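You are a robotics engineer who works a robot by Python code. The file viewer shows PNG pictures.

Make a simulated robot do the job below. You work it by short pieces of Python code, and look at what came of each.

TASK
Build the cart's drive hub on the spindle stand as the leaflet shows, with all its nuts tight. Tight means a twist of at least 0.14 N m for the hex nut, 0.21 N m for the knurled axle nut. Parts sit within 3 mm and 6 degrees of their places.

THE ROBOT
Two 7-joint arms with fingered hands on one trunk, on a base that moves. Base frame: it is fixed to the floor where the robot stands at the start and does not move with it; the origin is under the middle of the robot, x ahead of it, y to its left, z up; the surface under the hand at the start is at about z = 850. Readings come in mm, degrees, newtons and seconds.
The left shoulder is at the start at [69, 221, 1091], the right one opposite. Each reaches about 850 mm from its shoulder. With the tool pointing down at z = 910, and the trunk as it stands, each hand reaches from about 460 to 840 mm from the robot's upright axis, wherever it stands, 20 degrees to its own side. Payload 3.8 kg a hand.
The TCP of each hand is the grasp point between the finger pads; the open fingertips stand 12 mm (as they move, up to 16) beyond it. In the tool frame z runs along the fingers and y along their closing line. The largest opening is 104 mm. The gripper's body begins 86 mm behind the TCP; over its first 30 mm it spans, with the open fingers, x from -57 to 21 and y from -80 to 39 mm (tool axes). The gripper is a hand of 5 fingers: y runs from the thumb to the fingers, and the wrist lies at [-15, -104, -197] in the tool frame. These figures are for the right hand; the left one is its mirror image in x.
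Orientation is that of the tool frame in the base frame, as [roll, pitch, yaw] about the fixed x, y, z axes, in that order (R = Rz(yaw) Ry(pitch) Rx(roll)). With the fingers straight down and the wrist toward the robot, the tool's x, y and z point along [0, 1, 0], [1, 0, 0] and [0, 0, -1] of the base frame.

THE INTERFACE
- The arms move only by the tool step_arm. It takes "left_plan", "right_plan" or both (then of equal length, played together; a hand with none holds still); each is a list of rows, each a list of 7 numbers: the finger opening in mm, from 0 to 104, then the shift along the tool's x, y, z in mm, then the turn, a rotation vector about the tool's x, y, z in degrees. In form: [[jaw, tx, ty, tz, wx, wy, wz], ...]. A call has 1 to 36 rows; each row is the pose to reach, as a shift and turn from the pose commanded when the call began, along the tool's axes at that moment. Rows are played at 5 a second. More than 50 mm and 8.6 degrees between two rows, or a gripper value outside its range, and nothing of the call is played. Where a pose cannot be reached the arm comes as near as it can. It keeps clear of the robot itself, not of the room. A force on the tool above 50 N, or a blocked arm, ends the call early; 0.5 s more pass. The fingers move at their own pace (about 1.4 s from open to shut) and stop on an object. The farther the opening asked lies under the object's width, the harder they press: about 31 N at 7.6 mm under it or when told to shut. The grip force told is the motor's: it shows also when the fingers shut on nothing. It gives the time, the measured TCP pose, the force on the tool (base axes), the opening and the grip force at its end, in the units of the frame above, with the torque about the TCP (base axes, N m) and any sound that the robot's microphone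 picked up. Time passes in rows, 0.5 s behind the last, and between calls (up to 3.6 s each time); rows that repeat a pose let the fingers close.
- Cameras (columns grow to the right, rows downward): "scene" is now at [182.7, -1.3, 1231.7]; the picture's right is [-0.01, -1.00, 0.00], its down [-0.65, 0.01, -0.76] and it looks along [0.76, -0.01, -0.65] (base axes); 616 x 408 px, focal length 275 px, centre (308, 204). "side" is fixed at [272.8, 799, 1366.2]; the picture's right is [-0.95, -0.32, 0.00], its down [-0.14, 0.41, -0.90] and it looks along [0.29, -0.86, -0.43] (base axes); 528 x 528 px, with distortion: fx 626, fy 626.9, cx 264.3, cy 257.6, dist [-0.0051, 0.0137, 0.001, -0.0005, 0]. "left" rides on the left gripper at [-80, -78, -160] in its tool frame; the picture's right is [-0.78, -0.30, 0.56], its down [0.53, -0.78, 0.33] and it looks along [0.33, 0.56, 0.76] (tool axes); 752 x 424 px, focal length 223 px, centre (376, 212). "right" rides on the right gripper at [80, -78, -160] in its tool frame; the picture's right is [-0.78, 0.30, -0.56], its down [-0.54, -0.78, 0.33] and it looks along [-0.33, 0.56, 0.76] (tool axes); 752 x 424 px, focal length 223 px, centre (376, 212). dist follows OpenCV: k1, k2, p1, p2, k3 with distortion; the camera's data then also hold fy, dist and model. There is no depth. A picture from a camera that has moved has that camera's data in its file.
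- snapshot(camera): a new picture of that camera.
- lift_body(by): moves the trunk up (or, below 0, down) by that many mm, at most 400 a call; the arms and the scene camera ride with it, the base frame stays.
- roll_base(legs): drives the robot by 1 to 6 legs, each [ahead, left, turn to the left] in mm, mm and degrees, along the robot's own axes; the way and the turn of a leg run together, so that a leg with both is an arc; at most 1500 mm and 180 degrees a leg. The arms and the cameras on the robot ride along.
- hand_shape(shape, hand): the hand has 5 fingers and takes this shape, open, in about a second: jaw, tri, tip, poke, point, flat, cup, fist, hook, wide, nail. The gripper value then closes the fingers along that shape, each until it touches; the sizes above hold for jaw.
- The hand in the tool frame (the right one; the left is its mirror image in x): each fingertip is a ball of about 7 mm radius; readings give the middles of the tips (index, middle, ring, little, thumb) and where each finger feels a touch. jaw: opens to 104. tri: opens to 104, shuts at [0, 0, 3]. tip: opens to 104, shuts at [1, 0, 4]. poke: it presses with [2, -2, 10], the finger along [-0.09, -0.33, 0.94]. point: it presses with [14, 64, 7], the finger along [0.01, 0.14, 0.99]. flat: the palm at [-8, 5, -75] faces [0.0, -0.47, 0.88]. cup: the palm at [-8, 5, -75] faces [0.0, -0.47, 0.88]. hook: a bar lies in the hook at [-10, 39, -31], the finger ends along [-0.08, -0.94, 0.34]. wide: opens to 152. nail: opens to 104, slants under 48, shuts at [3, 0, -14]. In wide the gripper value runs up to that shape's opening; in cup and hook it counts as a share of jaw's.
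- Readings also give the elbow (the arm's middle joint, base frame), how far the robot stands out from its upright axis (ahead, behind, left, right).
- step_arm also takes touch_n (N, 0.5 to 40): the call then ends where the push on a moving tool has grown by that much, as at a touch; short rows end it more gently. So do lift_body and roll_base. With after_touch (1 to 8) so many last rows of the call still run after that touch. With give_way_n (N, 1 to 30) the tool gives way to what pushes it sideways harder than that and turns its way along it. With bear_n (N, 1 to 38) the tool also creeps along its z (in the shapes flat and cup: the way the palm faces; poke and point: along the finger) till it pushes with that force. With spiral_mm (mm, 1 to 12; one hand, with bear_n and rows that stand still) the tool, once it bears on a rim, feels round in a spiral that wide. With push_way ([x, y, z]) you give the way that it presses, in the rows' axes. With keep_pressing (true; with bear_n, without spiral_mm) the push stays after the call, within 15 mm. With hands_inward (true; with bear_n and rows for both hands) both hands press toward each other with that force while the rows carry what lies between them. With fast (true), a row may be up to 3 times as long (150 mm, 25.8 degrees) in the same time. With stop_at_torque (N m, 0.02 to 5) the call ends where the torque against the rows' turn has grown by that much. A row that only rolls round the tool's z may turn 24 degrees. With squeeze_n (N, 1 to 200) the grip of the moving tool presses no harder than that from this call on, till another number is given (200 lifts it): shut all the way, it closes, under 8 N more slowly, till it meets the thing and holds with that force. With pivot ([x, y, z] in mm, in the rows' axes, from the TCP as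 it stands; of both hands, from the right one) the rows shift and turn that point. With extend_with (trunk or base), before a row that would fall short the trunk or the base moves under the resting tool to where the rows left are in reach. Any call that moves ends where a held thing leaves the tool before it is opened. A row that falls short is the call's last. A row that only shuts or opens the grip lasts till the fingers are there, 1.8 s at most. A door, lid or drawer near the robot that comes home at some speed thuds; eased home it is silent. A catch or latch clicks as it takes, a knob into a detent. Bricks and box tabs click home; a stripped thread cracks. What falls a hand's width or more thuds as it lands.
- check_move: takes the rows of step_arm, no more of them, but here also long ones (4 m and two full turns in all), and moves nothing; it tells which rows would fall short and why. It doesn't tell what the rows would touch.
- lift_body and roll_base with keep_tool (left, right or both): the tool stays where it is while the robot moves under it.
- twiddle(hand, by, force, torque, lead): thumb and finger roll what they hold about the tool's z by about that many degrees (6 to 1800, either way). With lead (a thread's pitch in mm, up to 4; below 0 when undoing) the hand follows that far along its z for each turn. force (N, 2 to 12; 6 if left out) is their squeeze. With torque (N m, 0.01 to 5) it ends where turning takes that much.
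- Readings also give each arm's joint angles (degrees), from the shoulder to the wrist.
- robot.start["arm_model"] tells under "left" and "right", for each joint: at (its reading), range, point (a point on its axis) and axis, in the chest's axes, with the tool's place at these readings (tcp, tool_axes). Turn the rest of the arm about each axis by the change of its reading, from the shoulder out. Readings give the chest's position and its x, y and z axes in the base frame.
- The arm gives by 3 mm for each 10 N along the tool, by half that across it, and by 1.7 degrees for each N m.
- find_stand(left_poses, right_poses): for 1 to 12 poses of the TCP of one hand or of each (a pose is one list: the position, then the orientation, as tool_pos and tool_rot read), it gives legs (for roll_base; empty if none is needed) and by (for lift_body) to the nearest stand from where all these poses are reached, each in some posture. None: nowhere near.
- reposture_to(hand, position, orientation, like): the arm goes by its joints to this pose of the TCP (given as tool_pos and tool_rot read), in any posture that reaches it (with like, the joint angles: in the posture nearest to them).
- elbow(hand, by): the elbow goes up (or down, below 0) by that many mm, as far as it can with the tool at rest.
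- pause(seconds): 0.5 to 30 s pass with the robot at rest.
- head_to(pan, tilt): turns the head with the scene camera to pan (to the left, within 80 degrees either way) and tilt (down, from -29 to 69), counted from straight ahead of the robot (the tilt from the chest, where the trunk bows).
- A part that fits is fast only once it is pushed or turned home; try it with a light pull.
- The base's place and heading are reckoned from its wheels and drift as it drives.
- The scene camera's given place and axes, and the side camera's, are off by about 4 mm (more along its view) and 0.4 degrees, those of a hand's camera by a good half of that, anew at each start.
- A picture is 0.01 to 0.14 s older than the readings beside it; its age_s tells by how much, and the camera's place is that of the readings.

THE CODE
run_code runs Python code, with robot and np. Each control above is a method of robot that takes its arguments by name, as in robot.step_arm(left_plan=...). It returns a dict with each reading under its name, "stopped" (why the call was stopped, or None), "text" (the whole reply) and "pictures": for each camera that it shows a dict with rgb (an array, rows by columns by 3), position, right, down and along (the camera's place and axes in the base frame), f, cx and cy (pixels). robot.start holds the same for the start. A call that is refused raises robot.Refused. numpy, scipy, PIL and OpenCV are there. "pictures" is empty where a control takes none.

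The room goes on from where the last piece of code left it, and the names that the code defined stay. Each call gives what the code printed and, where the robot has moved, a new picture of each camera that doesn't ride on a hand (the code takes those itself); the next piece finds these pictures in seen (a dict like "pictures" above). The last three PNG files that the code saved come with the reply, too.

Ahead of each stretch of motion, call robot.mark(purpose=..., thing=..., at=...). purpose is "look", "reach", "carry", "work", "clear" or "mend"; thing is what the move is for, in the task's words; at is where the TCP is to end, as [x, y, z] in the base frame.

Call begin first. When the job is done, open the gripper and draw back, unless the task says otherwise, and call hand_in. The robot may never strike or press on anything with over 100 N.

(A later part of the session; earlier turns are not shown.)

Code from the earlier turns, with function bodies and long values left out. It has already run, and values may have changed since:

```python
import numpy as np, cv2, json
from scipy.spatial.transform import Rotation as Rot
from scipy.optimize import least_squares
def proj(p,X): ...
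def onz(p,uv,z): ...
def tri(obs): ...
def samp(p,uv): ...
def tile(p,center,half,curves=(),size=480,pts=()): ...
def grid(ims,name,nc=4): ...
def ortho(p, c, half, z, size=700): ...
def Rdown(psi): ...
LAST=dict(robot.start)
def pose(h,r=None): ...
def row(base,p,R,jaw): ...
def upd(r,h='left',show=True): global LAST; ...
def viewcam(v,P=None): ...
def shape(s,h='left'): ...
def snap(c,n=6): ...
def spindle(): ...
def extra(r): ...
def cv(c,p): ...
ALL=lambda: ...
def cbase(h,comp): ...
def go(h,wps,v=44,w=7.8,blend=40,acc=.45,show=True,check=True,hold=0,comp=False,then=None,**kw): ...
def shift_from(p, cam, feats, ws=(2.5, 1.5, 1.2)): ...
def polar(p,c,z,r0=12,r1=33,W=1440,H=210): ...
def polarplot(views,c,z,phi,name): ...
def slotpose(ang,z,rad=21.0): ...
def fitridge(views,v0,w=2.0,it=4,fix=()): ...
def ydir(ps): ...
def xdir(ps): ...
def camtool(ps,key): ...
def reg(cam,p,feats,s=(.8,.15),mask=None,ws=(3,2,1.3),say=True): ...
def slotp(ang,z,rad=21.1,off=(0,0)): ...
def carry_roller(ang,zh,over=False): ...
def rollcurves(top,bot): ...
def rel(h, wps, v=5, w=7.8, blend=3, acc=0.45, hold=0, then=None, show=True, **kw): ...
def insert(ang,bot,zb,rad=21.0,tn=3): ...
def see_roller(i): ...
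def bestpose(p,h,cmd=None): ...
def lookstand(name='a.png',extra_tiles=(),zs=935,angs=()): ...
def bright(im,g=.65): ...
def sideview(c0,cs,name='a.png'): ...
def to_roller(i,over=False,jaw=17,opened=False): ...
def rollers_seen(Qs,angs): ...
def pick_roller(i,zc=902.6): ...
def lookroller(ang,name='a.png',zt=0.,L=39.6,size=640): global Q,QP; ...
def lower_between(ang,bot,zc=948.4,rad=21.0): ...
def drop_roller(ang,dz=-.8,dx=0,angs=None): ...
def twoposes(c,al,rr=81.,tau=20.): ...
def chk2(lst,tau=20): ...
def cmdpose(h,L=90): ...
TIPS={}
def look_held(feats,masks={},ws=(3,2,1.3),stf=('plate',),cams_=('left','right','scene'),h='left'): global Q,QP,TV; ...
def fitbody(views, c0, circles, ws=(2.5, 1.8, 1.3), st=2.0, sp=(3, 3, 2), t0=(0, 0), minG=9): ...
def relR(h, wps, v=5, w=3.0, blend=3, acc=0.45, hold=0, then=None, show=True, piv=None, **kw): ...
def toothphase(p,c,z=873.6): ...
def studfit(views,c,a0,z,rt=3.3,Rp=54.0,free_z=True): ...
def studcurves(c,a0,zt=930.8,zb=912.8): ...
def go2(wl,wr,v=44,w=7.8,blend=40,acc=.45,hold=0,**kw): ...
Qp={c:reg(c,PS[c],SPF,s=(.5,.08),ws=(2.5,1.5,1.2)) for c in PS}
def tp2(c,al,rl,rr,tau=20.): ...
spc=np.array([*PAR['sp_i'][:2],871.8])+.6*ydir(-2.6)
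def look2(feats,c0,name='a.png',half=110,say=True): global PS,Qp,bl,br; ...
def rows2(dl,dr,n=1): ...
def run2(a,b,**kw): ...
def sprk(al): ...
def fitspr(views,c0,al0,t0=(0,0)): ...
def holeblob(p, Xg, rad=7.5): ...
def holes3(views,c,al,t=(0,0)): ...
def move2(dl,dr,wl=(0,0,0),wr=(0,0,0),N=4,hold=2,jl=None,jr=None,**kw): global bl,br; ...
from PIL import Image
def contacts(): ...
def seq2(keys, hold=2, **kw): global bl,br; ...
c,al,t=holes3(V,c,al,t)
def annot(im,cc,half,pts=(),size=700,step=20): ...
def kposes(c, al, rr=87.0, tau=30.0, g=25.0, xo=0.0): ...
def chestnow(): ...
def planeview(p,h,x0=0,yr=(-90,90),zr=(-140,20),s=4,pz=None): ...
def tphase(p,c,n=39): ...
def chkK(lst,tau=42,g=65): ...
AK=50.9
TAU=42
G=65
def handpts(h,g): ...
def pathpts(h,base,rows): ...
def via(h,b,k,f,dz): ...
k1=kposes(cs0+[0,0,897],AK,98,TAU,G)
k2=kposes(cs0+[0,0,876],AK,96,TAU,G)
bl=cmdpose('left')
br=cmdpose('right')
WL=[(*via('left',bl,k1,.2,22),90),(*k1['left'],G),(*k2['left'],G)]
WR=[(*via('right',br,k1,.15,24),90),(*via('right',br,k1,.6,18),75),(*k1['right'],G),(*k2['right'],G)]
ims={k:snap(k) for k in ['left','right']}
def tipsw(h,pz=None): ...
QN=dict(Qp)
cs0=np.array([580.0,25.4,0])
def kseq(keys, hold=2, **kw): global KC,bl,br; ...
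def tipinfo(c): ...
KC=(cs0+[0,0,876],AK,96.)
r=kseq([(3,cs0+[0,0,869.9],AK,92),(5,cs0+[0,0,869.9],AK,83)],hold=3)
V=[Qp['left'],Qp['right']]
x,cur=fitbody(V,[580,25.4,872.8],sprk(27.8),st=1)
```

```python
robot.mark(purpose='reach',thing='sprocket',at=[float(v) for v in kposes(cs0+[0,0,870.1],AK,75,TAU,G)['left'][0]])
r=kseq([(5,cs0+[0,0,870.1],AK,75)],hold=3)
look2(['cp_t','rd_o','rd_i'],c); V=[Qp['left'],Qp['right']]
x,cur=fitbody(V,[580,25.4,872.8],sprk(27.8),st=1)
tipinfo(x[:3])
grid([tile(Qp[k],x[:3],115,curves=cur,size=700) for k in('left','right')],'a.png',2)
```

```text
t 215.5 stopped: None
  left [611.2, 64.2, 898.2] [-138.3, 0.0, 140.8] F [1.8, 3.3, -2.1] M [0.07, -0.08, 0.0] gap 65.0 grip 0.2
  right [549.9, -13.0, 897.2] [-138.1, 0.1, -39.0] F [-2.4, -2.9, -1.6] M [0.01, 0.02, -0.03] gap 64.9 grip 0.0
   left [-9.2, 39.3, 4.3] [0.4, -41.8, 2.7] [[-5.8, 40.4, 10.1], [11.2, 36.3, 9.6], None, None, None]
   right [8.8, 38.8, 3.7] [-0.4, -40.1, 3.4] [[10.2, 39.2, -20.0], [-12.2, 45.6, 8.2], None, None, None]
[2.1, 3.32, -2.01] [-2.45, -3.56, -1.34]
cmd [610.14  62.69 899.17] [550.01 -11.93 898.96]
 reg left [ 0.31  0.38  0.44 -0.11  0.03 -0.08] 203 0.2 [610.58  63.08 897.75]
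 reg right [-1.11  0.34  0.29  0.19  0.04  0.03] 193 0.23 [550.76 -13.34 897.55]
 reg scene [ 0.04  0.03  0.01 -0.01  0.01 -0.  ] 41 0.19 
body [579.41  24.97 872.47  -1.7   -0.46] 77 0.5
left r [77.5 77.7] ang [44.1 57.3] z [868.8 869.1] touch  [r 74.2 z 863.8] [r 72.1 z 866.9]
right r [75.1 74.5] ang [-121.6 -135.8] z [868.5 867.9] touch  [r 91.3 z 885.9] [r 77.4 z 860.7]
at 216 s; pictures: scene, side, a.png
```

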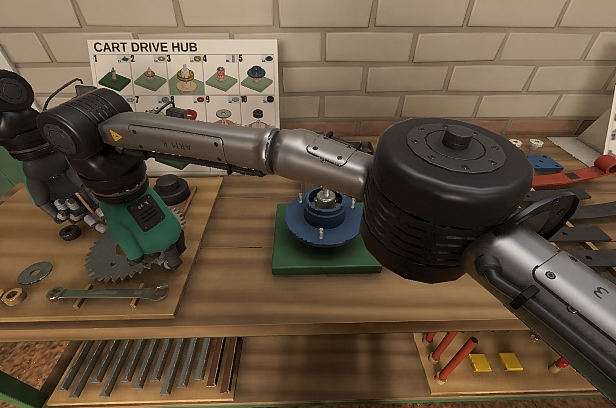

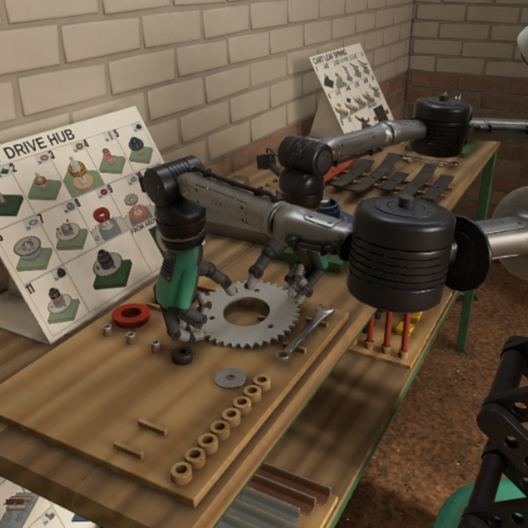

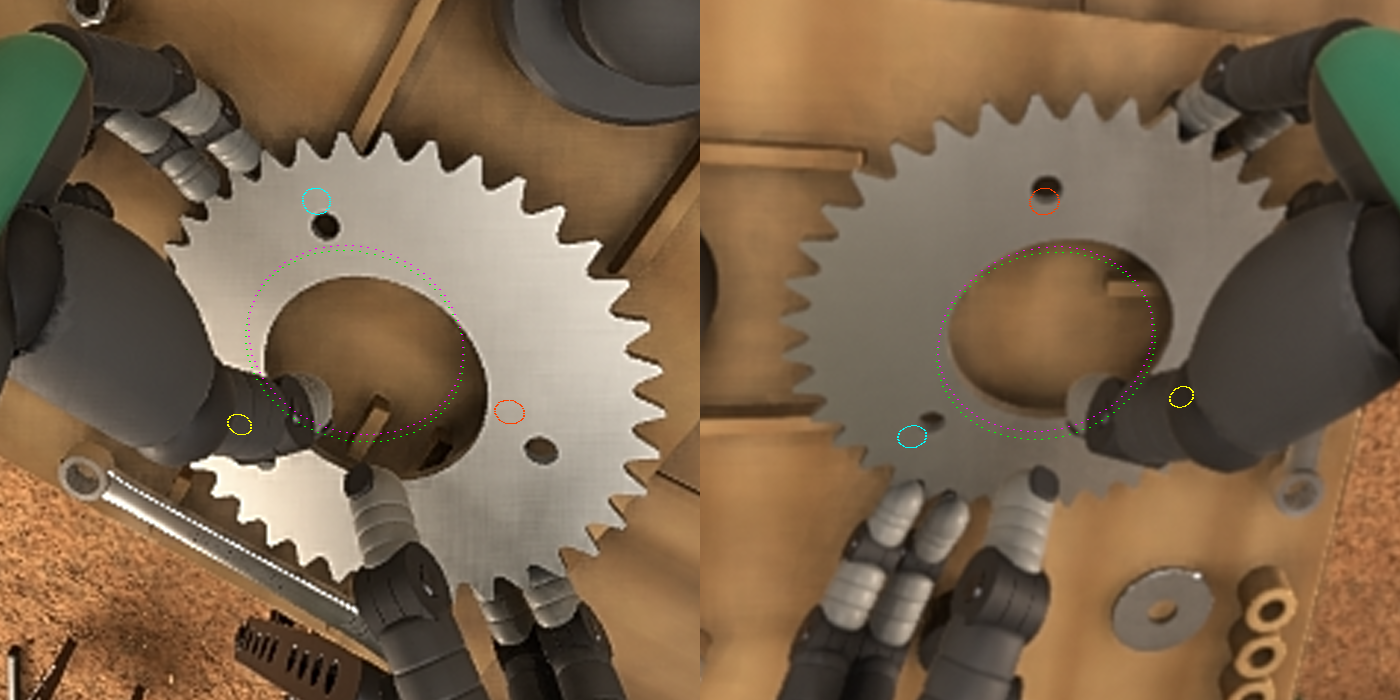

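```python
def holes2(views,c,al,t,ks=(0,2)):
    R=Rot.from_rotvec(np.radians([t[0],t[1],0])).as_matrix()
    return [tri([(p,holeblob(p,np.array(c[:3])+R@(54.03*ydir(al+120*k)))) for p in views]) for k in ks]
# start from the two holes seen by both cameras
def uvtile(p,center,half,size,xy):
    u_=proj(p,center); d=(np.array(center)-p['position'])@p['along']; h=half*p['f']/d*np.sqrt(np.linalg.norm(np.array(center)-p['position'])/d); s=size/(2*h)
    return np.array(xy)/s+u_-h
cc=x[:3].copy()
H1_=tri([(V[0],uvtile(V[0],cc,115,700,(326,226))),(V[1],uvtile(V[1],cc,115,700,(232,421)))])
H2_=tri([(V[0],uvtile(V[0],cc,115,700,(541,450))),(V[1],uvtile(V[1],cc,115,700,(346,190)))])
print(H1_,H2_,np.linalg.norm(H1_-H2_))
def fitspr2(views,c,al,t,ws=(4,2.5,1.5,1.2)):
    for it in range(2):
        x,cur=fitbody(views,c,sprk(al),t0=t,st=5,sp=(6,6,6),ws=ws); c=x[:3]; t=x[3:5]
        R=Rot.from_rotvec(np.radians([t[0],t[1],0])).as_matrix(); ds=[]
        for k in range(3):
            Xg=c+R@(54.03*ydir(al+120*k))
            for p in views:
                try:
                    X=onz(p,holeblob(p,Xg),Xg[2]); d=R.T@(X-c); e=(np.degrees(np.arctan2(d[1],d[0]))-al-120*k+180)%360-180
                    if abs(np.linalg.norm(d[:2])-54.03)<.8 and abs(e)<3: ds.append(e)
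                except Exception: pass
        print('  angle offsets',np.round(ds,2)); al=al+(np.median(ds) if ds else 0); ws=ws[-2:]
    return c,al,t,cur
tl=np.array([-np.sin(np.radians(51)),np.cos(np.radians(51))])*7
c,al,t,cur=fitspr2(V,[575,19,877],27.8,tl)
print(c,al,t)
def platez(c,t,xy):
    n=Rot.from_rotvec(np.radians([t[0],t[1],0])).as_matrix()[:,2]; return c[2]-(n[0]*(xy[0]-c[0])+n[1]*(xy[1]-c[1]))/n[2]
for nm,xy in (('left rim',c+82*ydir(51)),('right rim',c-82*ydir(51)),('long left batten end',(640,41)),('long right',(630,-44)),('short right',(558,10)),('short left',(545,80))): print(nm,round(platez(c,t,xy),1))
tipinfo(c)
pL=c+82*ydir(51); pL[2]=868; pR=c-82*ydir(51); pR[2]=880
sv=viewcam(dict(name='x',cam='side',p=snap('side'),old=True))
grid([tile(Qp[k],c,115,curves=cur,size=480) for k in('left','right')]+[tile(sv,c,115,size=480)]+[bright(tile(Qp[k],pL,28,size=480)) if False else tile(Qp[k],pL,28,size=480) for k in('left','right')]+[tile(Qp['left'],pR,28,size=480)],'a.png',3)
```

```text
[620.11  44.89 872.53] [576.64 -37.06 886.73] 93.85095919615082
body [574.42  16.79 879.73  -4.97   3.46] 234 0.35
  angle offsets []
body [574.43  16.76 879.78  -4.91   3.32] 235 0.35
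  angle offsets []
[574.43  16.76 879.78] 27.8 [-4.91  3.32]
left rim 871.3
right rim 888.3
long left batten end 873.9
long right 881.8
short right 881.3
short left 876.0
left r [86.8 87.3] ang [45.7 57.4] z [868.8 869.1] touch  [r 83.6 z 863.8] [r 81.7 z 866.9]
right r [65.5 65.3] ang [-121.6 -137.9] z [868.5 867.9] touch  [r 81.7 z 885.9] [r 68.2 z 860.7]
at 216 s; pictures: a.png
```

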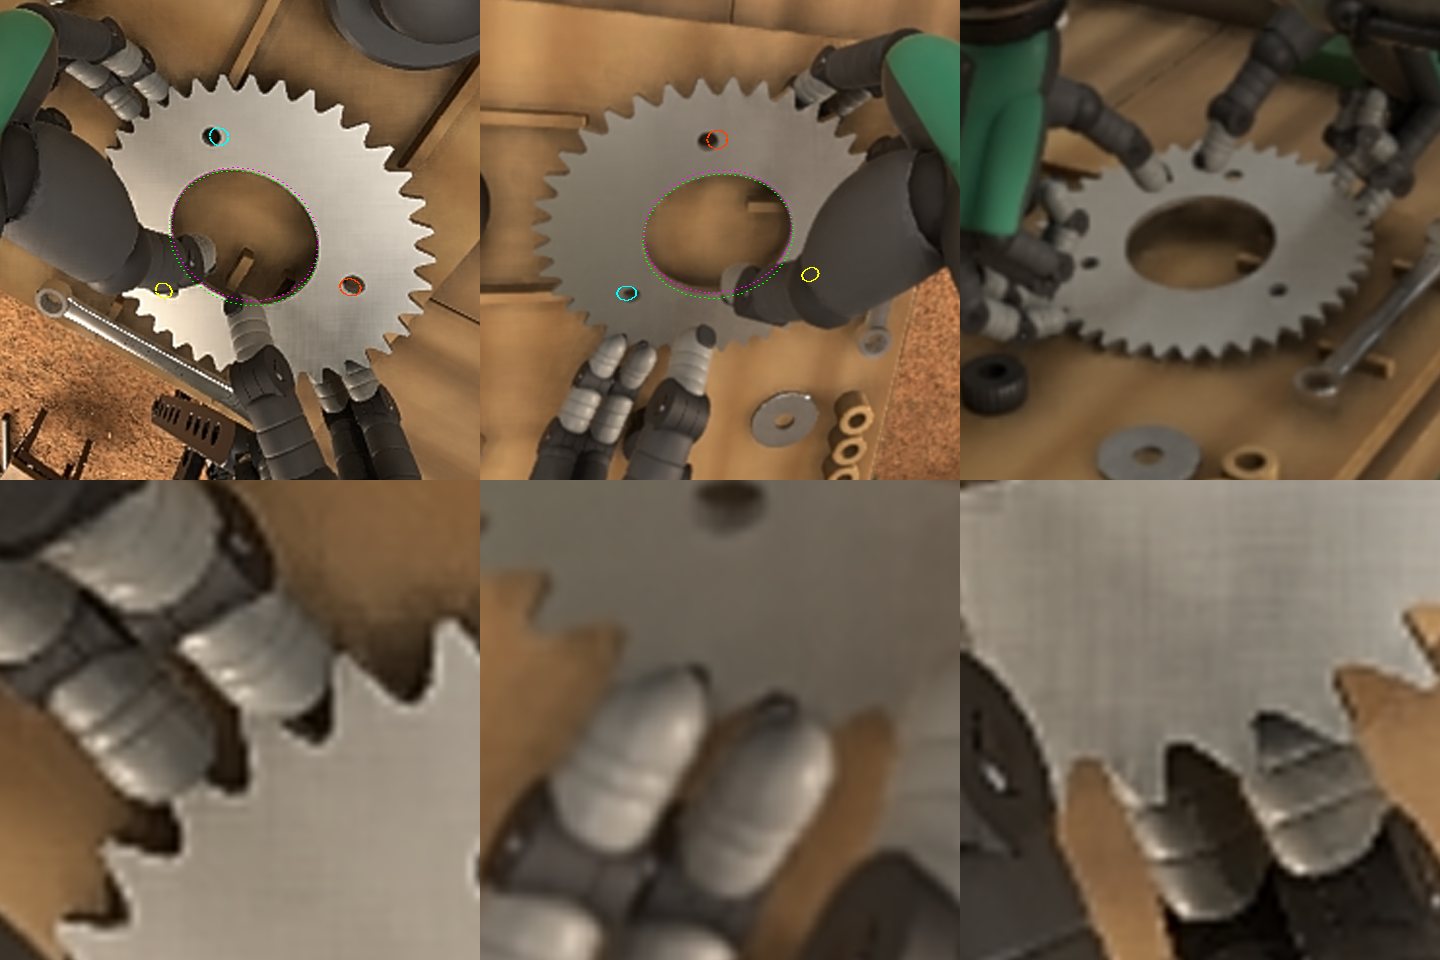

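```python
def fit6(views,c,al,t,ws=(2.5,1.6,1.2),say=True,minG=9):
    x=np.r_[c,t,al].astype(float); x0=x.copy()
    def pts(x,ci,a):
        R=Rot.from_rotvec(np.radians([x[3],x[4],0])).as_matrix(); dz,r_,side,k=ci
        o=np.zeros(3) if k is None else 54.1*ydir(x[5]+120*k)
        return (np.stack([r_*np.cos(a),r_*np.sin(a),np.full(len(a),dz)],1)+o)@R.T+x[:3]
    C=[(0,36.4,-1,None),(-4,36.4,1,None)]+[(0,4.45,0,k) for k in range(3)]
    for w in ws:
        obs=[]
        for p in views:
            H,W=p['rgb'].shape[:2]
            for ci in C:
                L=np.linalg.norm(np.diff(proj(p,pts(x,ci,np.linspace(0,6.28,41))),axis=0),axis=1).sum(); a=np.linspace(0,2*np.pi,int(np.clip(L/2,30,140)),endpoint=False)
                Xs=pts(x,ci,a)
                if ci[2]:
                    d=Xs-p['position']; d=-d[:,:2]/d[:,2:3]; a=a[ci[2]*(d[:,0]*np.cos(a)+d[:,1]*np.sin(a))>-.1]
                if len(a)<3: continue
                u_=proj(p,pts(x,ci,a)); tg=proj(p,pts(x,ci,a+.002))-u_; n=np.stack([tg[:,1],-tg[:,0]],1); n/=np.linalg.norm(n,axis=1)[:,None]
                ts=np.arange(-w,w+.01,.1); Sx=u_[:,None]+ts[None,:,None]*n[:,None]
                g=np.linalg.norm(samp(p,Sx+.6*n[:,None])-samp(p,Sx-.6*n[:,None]),axis=-1); k=g.argmax(1)
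                ok=(k>0)&(k<len(ts)-1)&(g.max(1)>minG)&(u_[:,0]>3)&(u_[:,1]>3)&(u_[:,0]<W-3)&(u_[:,1]<H-3)
                if ok.sum()>(2 if ci[3] is None else .55*len(a)): obs.append((p,ci,a[ok],Sx[np.arange(len(a)),k][ok],n[ok]))
        def rs(x): return np.concatenate([((proj(p,pts(x,ci,a))-e)*n).sum(1) for p,ci,a,e,n in obs]+[(x-x0)/np.array([5,5,5,4,4,4])*.4])
        s=least_squares(rs,x,loss='cauchy',f_scale=.35); x=s.x
    if say: print('sprocket',x,len(s.fun),round(float(np.median(abs(s.fun))),2))
    return x[:3],x[5],x[3:5],[pts(x,ci,np.linspace(0,2*np.pi,int(40+ci[1]*1.5))) for ci in C]
c,al,t,cur=fit6(V,[573.8,17,880.3],30.5,tl*8.7/7)
c,al,t,cur=fit6(V,c,al,t)
for nm,xy in (('left rim',c+82*ydir(51)),('right rim',c-82*ydir(51)),('long left batten end',(640,41)),('long right',(630,-44)),('short right',(558,10)),('short left',(545,80))): print(nm,round(platez(c,t,xy),1))
tipinfo(c)
for h in('left','right'): print(h,np.round(tipsw(h,Qp[h]['tool'])[:2],1))
grid([tile(Qp[k],c,115,curves=cur,size=700) for k in('left','right')],'a.png',2)
im=annot(ortho(QN['left'],[600,25,0],110,869),[600,25,0],110); im2=annot(ortho(Qp['left'],[600,25,0],110,869),[600,25,0],110); grid([im,im2],'b.png',2)
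```

```text
sprocket [574.55  16.56 880.41  -7.06   4.29  31.87] 336 0.3
sprocket [574.55  16.59 880.33  -7.15   4.14  31.85] 319 0.3
left rim 868.6
right rim 892.1
long left batten end 872.5
long right 883.9
short right 882.4
short left 874.5
left r [86.9 87.4] ang [45.8 57.6] z [868.8 869.1] touch  [r 83.6 z 863.8] [r 81.8 z 866.9]
right r [65.4 65.3] ang [-121.8 -138.1] z [868.5 867.9] touch  [r 81.6 z 885.9] [r 68.2 z 860.7]
left [[634.   77.8 868.8]
 [620.3  89.2 868.9]]
right [[540.9 -39.4 868.6]
 [527.1 -28.  868.6]]
at 216 s; pictures: a.png, b.png
```

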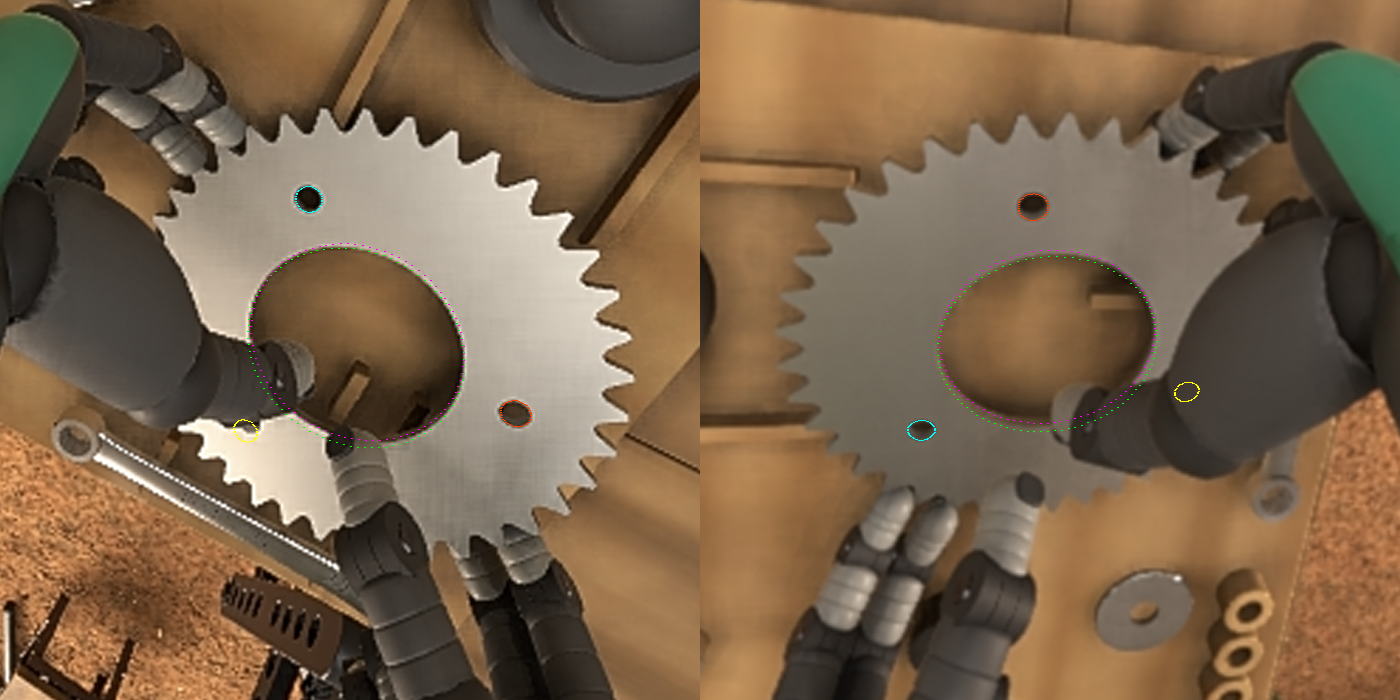

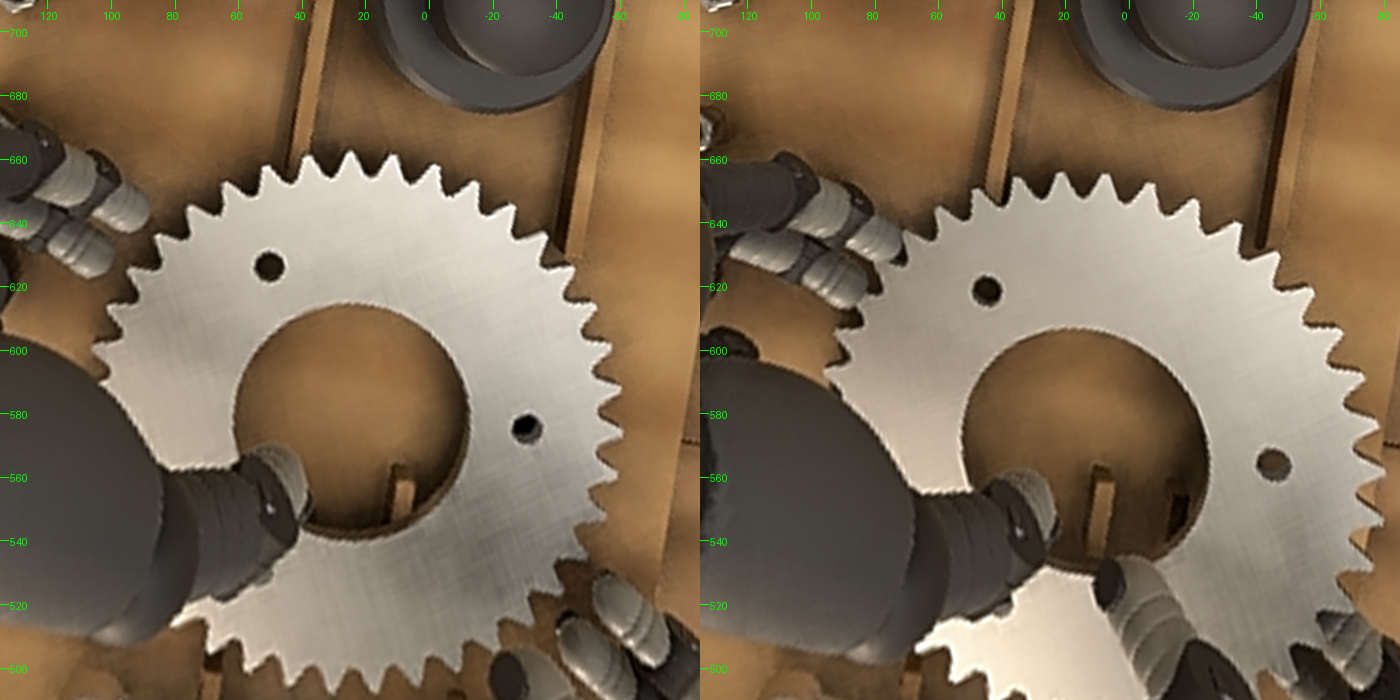

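```python
print(spc)
def hpose(h,tip,a,tau,g=65.):
    R=Rdown(a)@Rot.from_euler('x',tau,degrees=True).as_matrix(); return (np.array(tip,float)-R@np.array([0,g/2+7,3.5]),R)
def hrows(keys,hold=2):
    # keys: (rows, left state, right state); state = tip middle xyz, angle, tilt
    global bl,br
    bl=cmdpose('left'); br=cmdpose('right'); A=[];B=[]; prev=HS.copy()
    for k in keys:
        N=k[0]; cur=np.array(k[1:3],float)
        for f in (1-np.cos(np.pi*np.arange(1,N+1)/N))/2:
            x=prev+(cur-prev)*f
            A.append(row(bl,*hpose('left',x[0,:3],x[0,3],x[0,4]),G)); B.append(row(br,*hpose('right',x[1,:3],x[1,3],x[1,4]),G))
        prev=cur
    return A+[A[-1]]*hold,B+[B[-1]]*hold,prev
def hseq(keys,hold=2,**kw):
    global HS
    A,B,e=hrows(keys,hold); t_=robot.check_move(left_plan=A,right_plan=B)['text']
    if not t_.startswith('every row'): raise RuntimeError(t_)
    r=run2(A,B,**kw); HS=e; print(r.get('left_mean force'),r.get('right_mean force')); return r
def hstate(cc,a,rl,rr=None,tau=42.,dzl=0,dzr=0):
    rr=rl if rr is None else rr
    return np.array([[*(np.array(cc,float)+rl*ydir(a)+[0,0,dzl]),a,tau],[*(np.array(cc,float)-rr*ydir(a)+[0,0,dzr]),a-180,tau]])
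HS=hstate(cs0+[0,0,870.1],AK,75)
s1=hstate(cs0+[10,1,871.6],AK,75); s2=hstate(cs0+[10,1,871.0],AK,83,105)
robot.mark(purpose='mend',thing='sprocket',at=[float(v) for v in hpose('right',s2[1,:3],AK-180,42)[0]])
r=hseq([(4,*s1),(12,*s2)],hold=2)
look2(['cp_t','rd_o','rd_i'],c); V=[Qp['left'],Qp['right']]
grid([annot(ortho(Qp[k],[580,15,0],115,873),[580,15,0],115) for k in('left','right')],'a.png',2)
```

```text
[589.56  15.3  871.8 ]
t 219.3 stopped: None
  left [625.0, 70.0, 899.7] [-138.2, 0.0, 140.9] F [0.6, -0.2, 0.8] M [0.0, 0.0, 0.01] gap 66.3 grip 0.0
  right [540.3, -33.2, 899.0] [-138.1, 0.1, -39.0] F [-0.7, 1.1, 0.5] M [0.02, -0.01, -0.02] gap 65.3 grip 0.1
   left [-9.2, 39.3, 4.3] [0.4, -41.8, 2.7] None
   right [9.5, 40.2, 3.5] [-0.4, -40.1, 3.4] None
[-0.02, 0.18, 0.29] [0.1, 0.06, 0.21]
cmd [625.29  69.75 900.12] [540.63 -33.96 900.24]
 reg left [ 0.53  0.45  0.28 -0.1   0.06 -0.06] 204 0.26 [624.6   69.25 899.25]
 reg right [-1.08 -0.13  0.14  0.18  0.02  0.08] 198 0.21 [541.08 -34.55 899.12]
 reg scene [ 0.04 -0.01  0.02  0.    0.01  0.01] 25 0.2
at 219 s; pictures: scene, side, a.png
```

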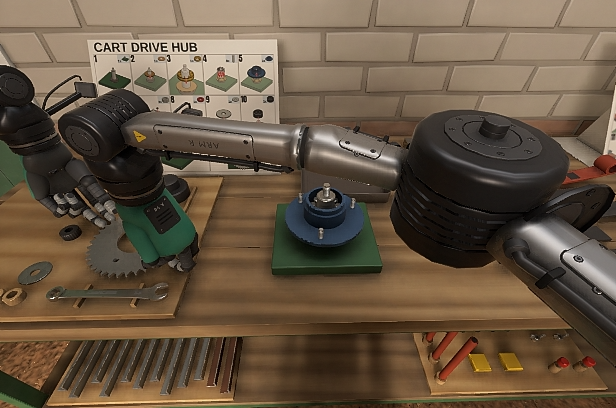

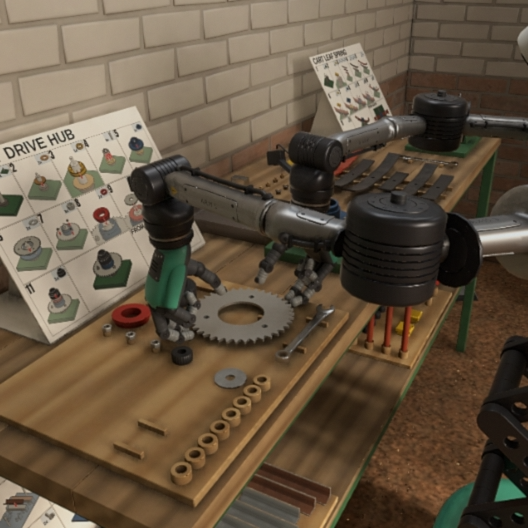

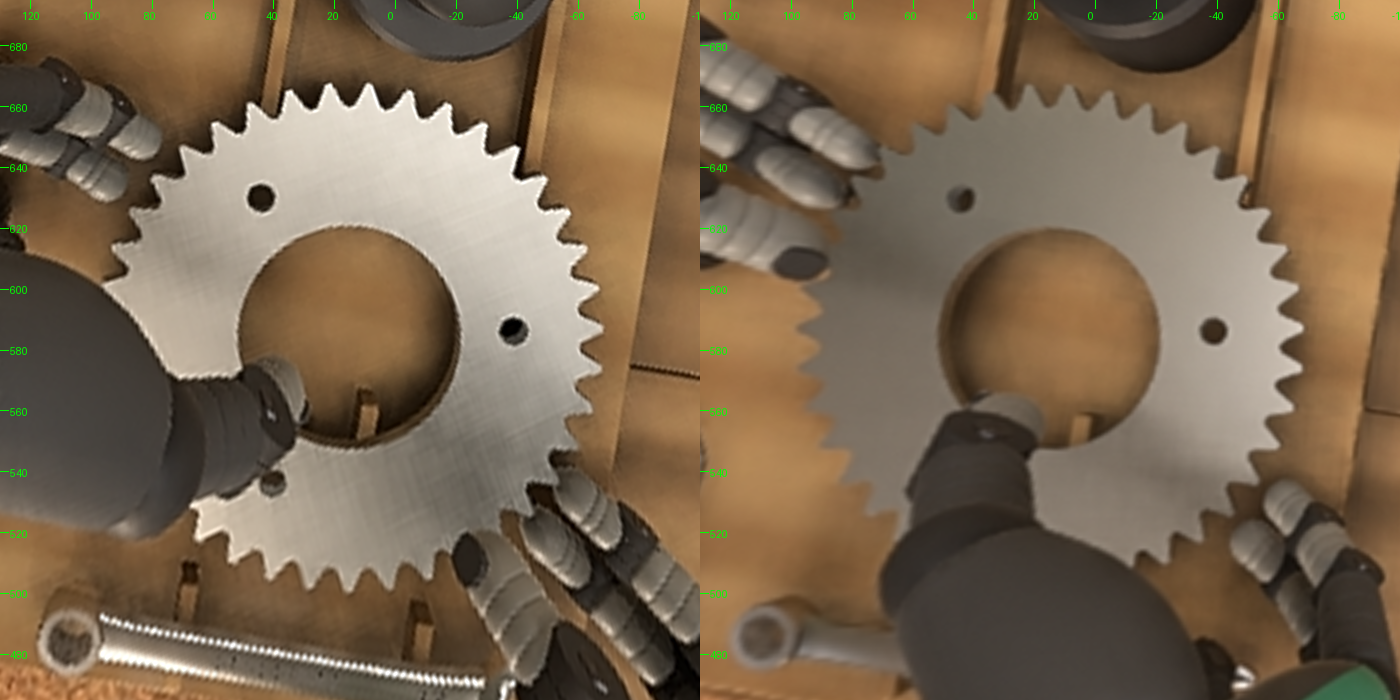

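```python
c,al,t,cur=fit6(V,[584.3,15.2,873],31.5,(0,0))
c,al,t,cur=fit6(V,c,al,t)
print([np.round(tphase(Qp[k],c,39),1) for k in('left','right')], (al-27.8+.1)%(360/39))
tipinfo(c)
def chkH(states):
    L=[row(bl,*hpose('left',s[0,:3],s[0,3],s[0,4]),G) for s in states]; Rr=[row(br,*hpose('right',s[1,:3],s[1,3],s[1,4]),G) for s in states]
    return robot.check_move(left_plan=L,right_plan=Rr)['text'].split('\nleft finger')[0]
for tau in (62,67,72):
    a=50
    print(tau,chkH([hstate([*c[:2],870],a,82,tau=42),hstate([*c[:2],880],a,82,tau=tau),hstate([*c[:2],1000],a,82,tau=tau),hstate([538.7,-306,1000],a+9,82,tau=tau),hstate([538.7,-306,908],a+9,82,tau=tau),hstate([538.7,-306,908],a+9,105,tau=tau)]))
```

```text
sprocket [584.1   15.24 873.21   0.2    0.42  32.25] 355 0.21
sprocket [584.1   15.24 873.22   0.2    0.42  32.24] 356 0.21
[array([     4.5, 132049.6]), array([    4.5, 63742.5])] 4.542560580549962
left r [94.9 95.7] ang [47.  57.7] z [870.3 870.6] touch  [r 91.7 z 865.2] [r 90.0 z 868.3]
right r [93.  92.1] ang [-125.4 -137.3] z [869.5 869.7] touch  [r 107.9 z 887.7] [r 95.0 z 862.5]
62 every row is in reach
67 every row is in reach
72 left hand would fall short: row 3 (row 3: joint 3, 5, 6 at its end (1 is at the shoulder); short by 10.0 mm and 0.0 degrees; another posture of the arm reaches the last pose; with extend_with the robot looks for a place from which the rows are in reach)
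at 219 s; pictures: scene, side
```

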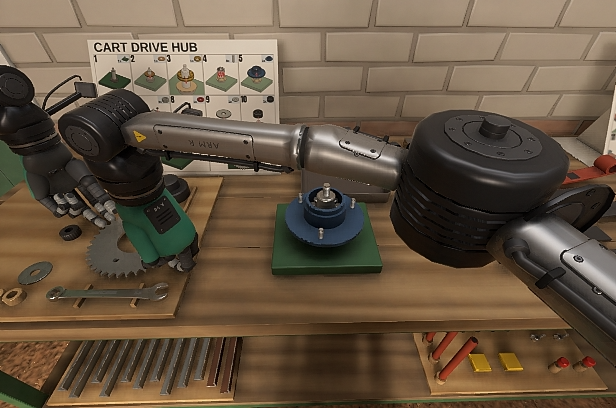

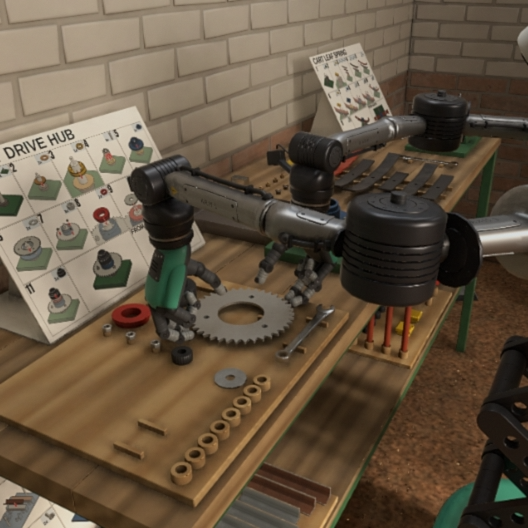

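```python
AK=50.65; cs0=np.array([584.2,15.3,0])
s1=hstate(cs0+[0,0,869.9],AK,82.3); s2=hstate(cs0+[0,0,879],AK,82.0,tau=64)
robot.mark(purpose='reach',thing='sprocket',at=[float(v) for v in hpose('left',s1[0,:3],AK,42)[0]])
r=hseq([(6,*s1)],hold=1)
tipinfo(c)
fl=np.array(r['left_force']); fr=np.array(r['right_force']); sq=(fl-fr)@ydir(AK)/2; print('squeeze',sq)
if 3.5<sq<9:
    robot.mark(purpose='carry',thing='sprocket',at=[float(v) for v in hpose('left',s2[0,:3],AK,64)[0]])
    r=hseq([(11,*s2)],hold=3)
look2(['cp_t','rd_o','rd_i'],c); V=[Qp['left'],Qp['right']]
grid([annot(ortho(Qp[k],[584,15,0],115,883),[584,15,0],115) for k in('left','right')],'a.png',2)
```

```text
t 221.2 stopped: None
  left [620.5, 61.3, 899.4] [-138.7, 0.1, 141.0] F [3.5, 3.4, 1.2] M [0.19, -0.11, -0.05] gap 67.4 grip 0.0
  right [548.1, -28.9, 900.2] [-138.3, 0.1, -39.2] F [-2.8, -2.7, 1.8] M [-0.11, 0.14, -0.05] gap 65.3 grip 0.1
   left [-7.8, 39.9, 4.4] [0.4, -41.8, 2.7] [[-8.0, 36.4, 8.0], [9.2, 38.2, 7.1], None, None, None]
   right [9.5, 40.2, 3.5] [-0.4, -40.1, 3.4] [[6.4, 39.6, 9.6], [-8.3, 35.4, 7.6], None, None, None]
None None
left r [86.1 87.3] ang [46.2 57.2] z [869.8 869.4] touch  [r 81.1 z 869.4] [r 83.3 z 868.8]
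right r [85.2 83.7] ang [-122.8 -135.4] z [870.8 870.4] touch  [r 80.4 z 866.7] [r 78.8 z 871.0]
squeeze 4.35580211066474
t 224.5 stopped: None
  left [628.9, 72.7, 914.9] [-116.6, 0.1, 141.0] F [5.9, 7.5, -2.1] M [0.22, -0.21, -0.03] gap 67.4 grip 0.0
  right [540.6, -38.7, 913.8] [-116.9, -0.1, -39.4] F [-5.5, -7.1, -2.8] M [-0.23, 0.18, -0.04] gap 64.7 grip 0.1
   left [-7.8, 39.9, 4.4] [0.4, -41.8, 2.7] [[-8.2, 37.6, 9.1], [9.0, 38.1, 9.5], None, None, None]
   right [8.1, 39.3, 3.2] [-0.6, -41.0, 3.1] [[9.8, 36.6, 7.9], [-8.5, 37.3, 8.2], None, None, None]
[5.45, 7.38, -2.14] [-5.11, -7.0, -2.69]
cmd [627.15  67.95 916.03] [541.58 -36.97 916.04]
 reg left [-0.05 -0.32  0.37  0.01  0.   -0.1 ] 191 0.28 [628.51  71.24 914.98]
 reg right [-0.3  -1.11  0.38  0.2   0.05  0.1 ] 124 0.22 [540.82 -39.62 913.18]
 reg scene [ 0.01  0.02  0.   -0.   -0.    0.  ] 30 0.28
at 225 s; pictures: scene, side, a.png
```

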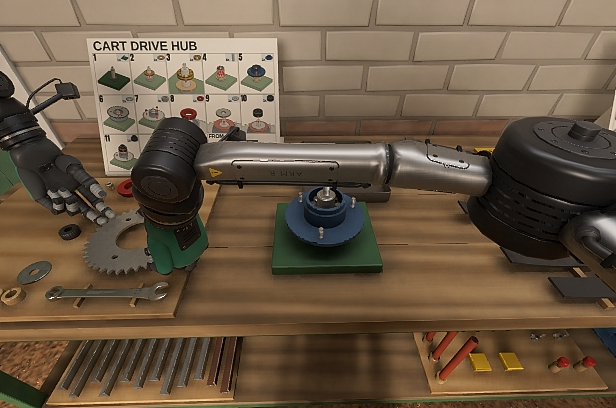

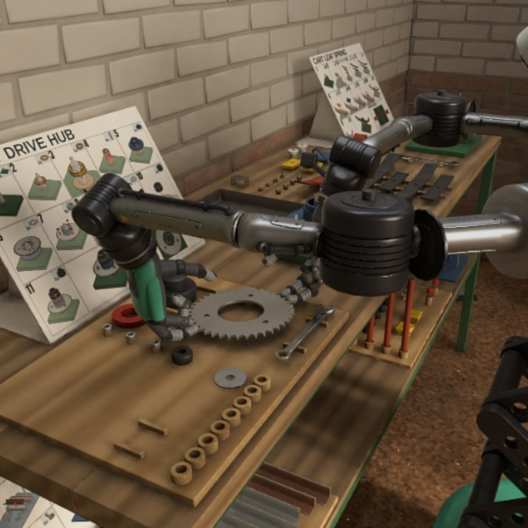

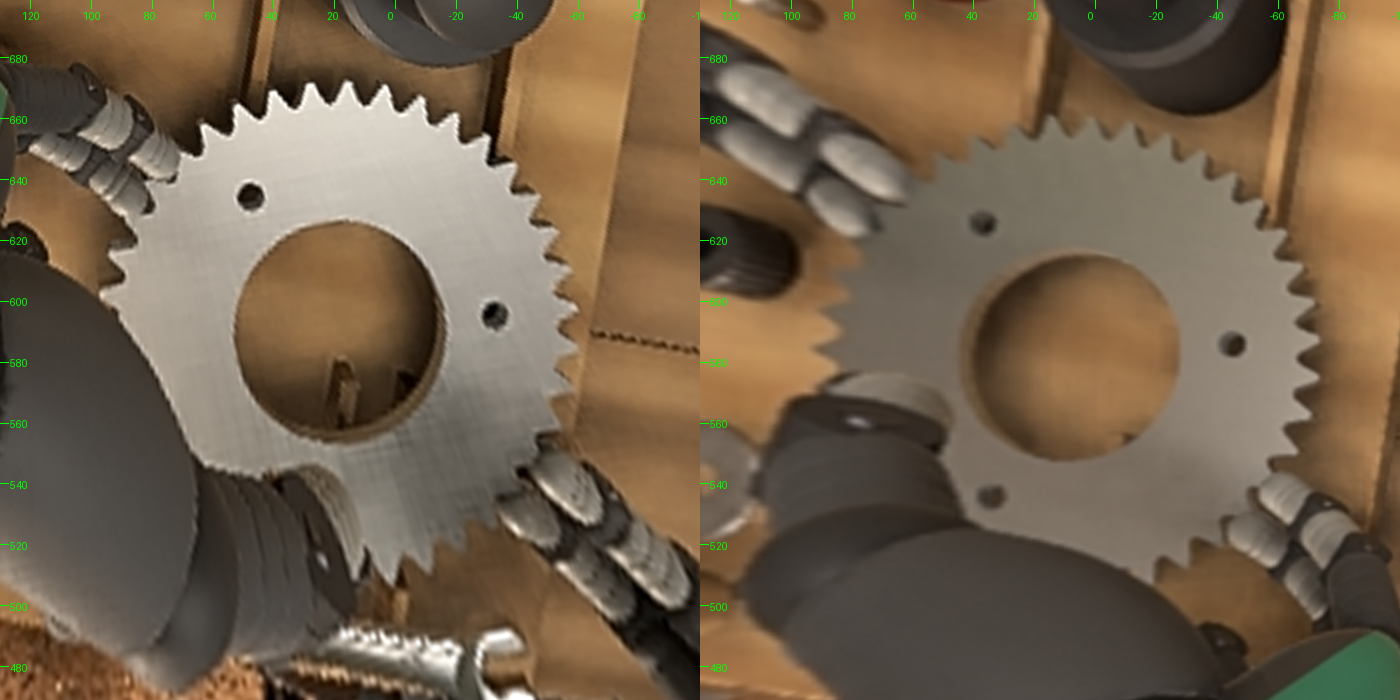

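```python
def spr_init(views,uvs):
    pass
def oxy(px,cc,half,size=700): return np.array([cc[0]+half-px[1]*2*half/size, cc[1]+half-px[0]*2*half/size])
def opt(p,px,z): return proj(p,np.r_[oxy(px,[584,15],115),z])
H1_=tri([(V[0],opt(V[0],(250,196),883)),(V[1],opt(V[1],(283,222),883))]); H2_=tri([(V[0],opt(V[0],(495,314),883)),(V[1],opt(V[1],(532,344),883))])
print(H1_,H2_)
c,al,t,cur=fit6(V,[585.3,14.5,(H1_[2]+H2_[2])/2],34,(0,0),ws=(3,2,1.5))
c,al,t,cur=fit6(V,c,al,t)
tipinfo(c)
for h in('left','right'):
    T=tipsw(h,Qp[h]['tool'])[:2]; print(h,np.round(T,1),'plate top there',[round(platez(c,t,q),1) for q in T])
pL=c+84*ydir(AK); pR=c-84*ydir(AK); pL[2]-=2; pR[2]-=2
sv=viewcam(dict(name='x',cam='side',p=snap('side'),old=True)); 
grid([tile(Qp[k],c,115,curves=cur,size=480) for k in('left','right')]+[tile(sv,c,115,size=480)]+[tile(Qp['left'],pL,25,size=480),tile(Qp['right'],pR,25,size=480),tile(Qp['scene'],pL,40,size=480)],'a.png',3)
```

```text
[629.71  45.58 876.09] [588.34 -38.88 875.05]
sprocket [584.34  14.97 876.88   1.8    2.2   34.  ] 356 0.21
sprocket [584.34  14.98 876.88   1.8    2.21  34.  ] 345 0.2
left r [87.  88.3] ang [46.9 57.8] z [877.3 876.5] touch  [r 81.9 z 877.2] [r 82.2 z 876.6]
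right r [84.6 83.1] ang [-123.7 -136.1] z [877.3 877.1] touch  [r 79.4 z 877.6] [r 79.2 z 876.8]
left [[643.7  77.  877.3]
 [630.7  88.1 876.3]] plate top there [np.float64(876.5), np.float64(877.4)]
right [[538.6 -56.5 875.8]
 [525.4 -45.6 875.7]] plate top there [np.float64(876.4), np.float64(877.3)]
at 225 s; pictures: a.png
```

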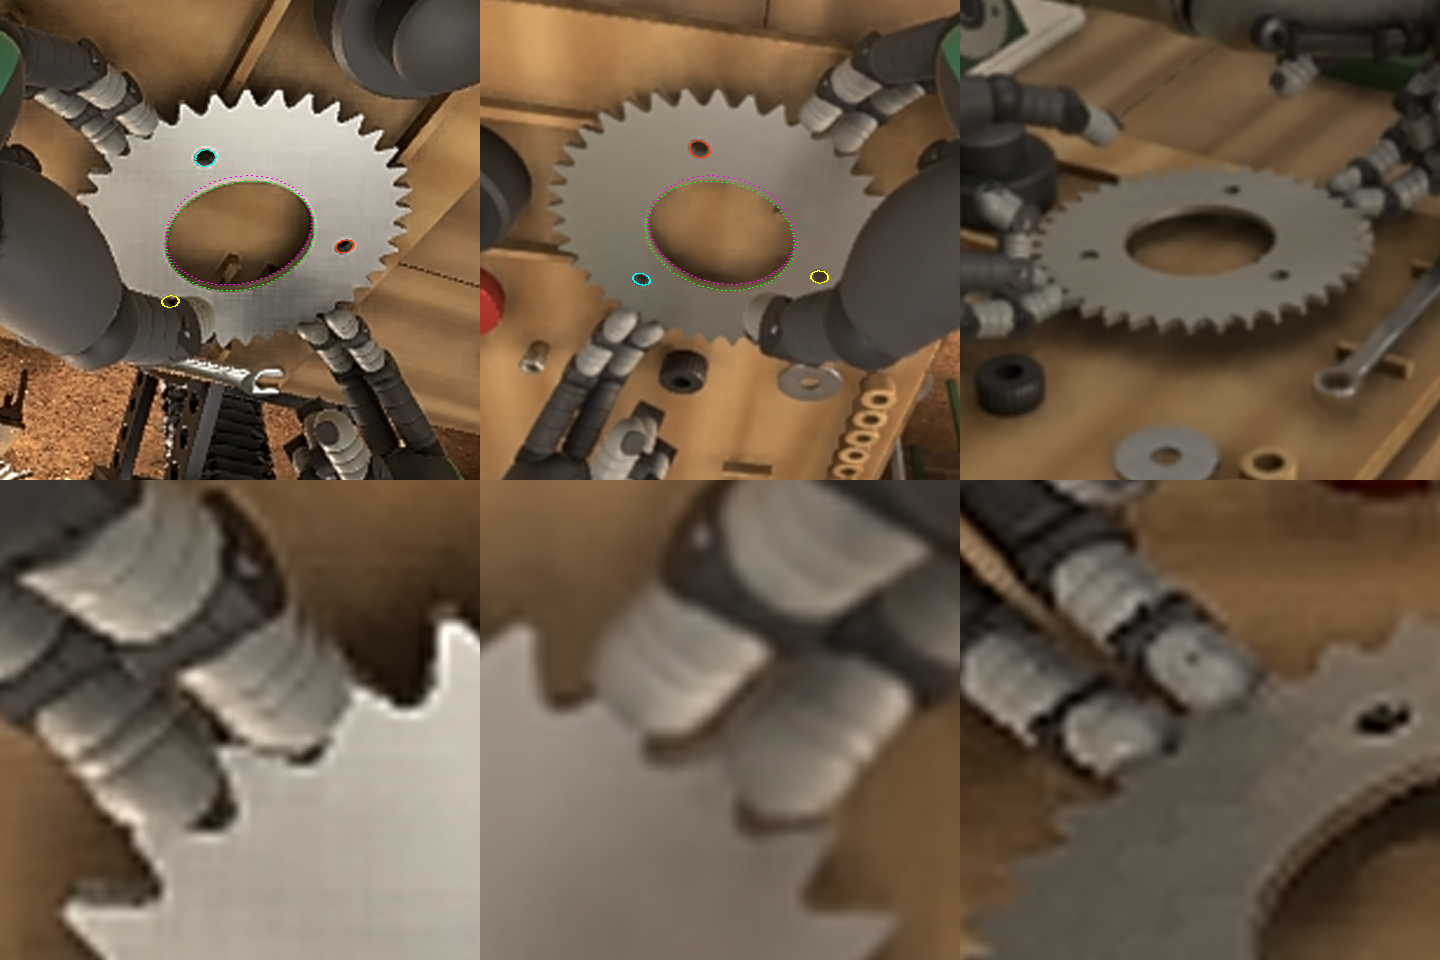

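```python
r=robot.pause(seconds=3); upd(r,'both'); print(r['text'])
c_old=c.copy()
look2(['cp_t','rd_o','rd_i'],c); V=[Qp['left'],Qp['right']]
c,al,t,cur=fit6(V,c,al,t)
tipinfo(c)
for nm,xy in (('long left batten end',(631,42)),('long left rim',(660,38)),('long right',(630,-44)),('short 1',(545,11)),('short 2',(545,-15))): print(nm,round(platez(c,t,xy)-4,1))
```

```text
t 227.6 stopped: None
  left [628.8, 72.6, 914.9] [-116.6, 0.1, 141.1] F [5.0, 6.7, -2.5] M [0.24, -0.19, -0.01] gap 65.8 grip 0.0
  right [540.7, -38.8, 913.8] [-116.9, -0.1, -39.4] F [-4.6, -7.1, -1.2] M [-0.22, 0.17, -0.01] gap 65.0 grip 0.0
time_s: 227.6
left_tool_pos: [628.8, 72.6, 914.9]
left_tool_rot: [-116.6, 0.1, 141.1]
left_force: [5.0, 6.7, -2.5]
left_mean force: [5.29, 7.18, -2.15]
left_moment: [0.24, -0.19, -0.01]
left_finger_gap: 65.8
left_grasp_force: 0.0
left_shape: tri
left_fingertips: [[-9.3, 38.8, 3.8], [9.4, 39.1, 3.6], [24.9, -6.8, -55.2], [36.2, -7.9, -61.6], [0.4, -41.8, 2.7]]
left_touch: [[-9.1, 36.8, 9.1], [7.7, 37.8, 8.2], -, -, -]
left_joint angles: [106.7, 52.5, -97.6, 51.4, 117.8, -101.7, 62.0]
left_elbow: [368.0, 202.9, 1102.7]
right_tool_pos: [540.7, -38.8, 913.8]
right_tool_rot: [-116.9, -0.1, -39.4]
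right_force: [-4.6, -7.1, -1.2]
right_mean force: [-5.39, -7.03, -2.35]
right_moment: [-0.22, 0.17, -0.01]
right_finger_gap: 65.0
right_grasp_force: 0.0
right_shape: tri
right_fingertips: [[9.4, 38.7, 4.0], [-9.1, 40.2, 4.2], [-24.7, -7.1, -55.7], [-36.0, -8.1, -61.3], [-0.2, -40.1, 3.5]]
right_touch: [[9.1, 38.6, 8.2], [-7.3, 37.5, 10.4], -, -, -]
right_joint angles: [102.6, 2.6, -89.6, 90.5, -102.1, 67.4, 29.6]
right_elbow: [344.5, -443.8, 1092.4]
trunk travel left (down, up): [-177.0, 279.0]
robot x, y, heading: [25.8, -176.5, -9.9]
stands out: [642.0, 358.0, 522.0, 325.0]
chest position: [56.4, -182.5, 1098.0]
chest axes: [[0.9628, -0.1724, -0.2078], [0.1762, 0.9844, -0.0004], [0.2046, -0.0363, 0.9782]]
head pan, tilt: [-0.9, 28.6]
cmd [627.08  67.77 915.92] [541.6  -36.88 915.99]
 reg left [-0.02 -0.29  0.35 -0.    0.02 -0.09] 191 0.26 [628.4   71.04 915.  ]
 reg right [-0.36 -1.17  0.26  0.21  0.04  0.1 ] 122 0.29 [541.02 -39.81 913.21]
 reg scene [-0.01  0.02 -0.01 -0.   -0.01  0.01] 31 0.27 
sprocket [584.6   14.62 877.29   2.43   1.92  34.34] 330 0.21
left r [87.2 87.9] ang [46.3 58.5] z [878.5 878.3] touch  [r 81.5 z 877.9] [r 83.0 z 877.4]
right r [83.6 84.1] ang [-122.9 -135.6] z [877.5 876. ] touch  [r 79.8 z 875.7] [r 77.2 z 875.6]
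long left batten end 872.9
long left rim 871.8
long right 869.3
short 1 874.5
short 2 873.4
at 228 s; pictures: scene, side
```

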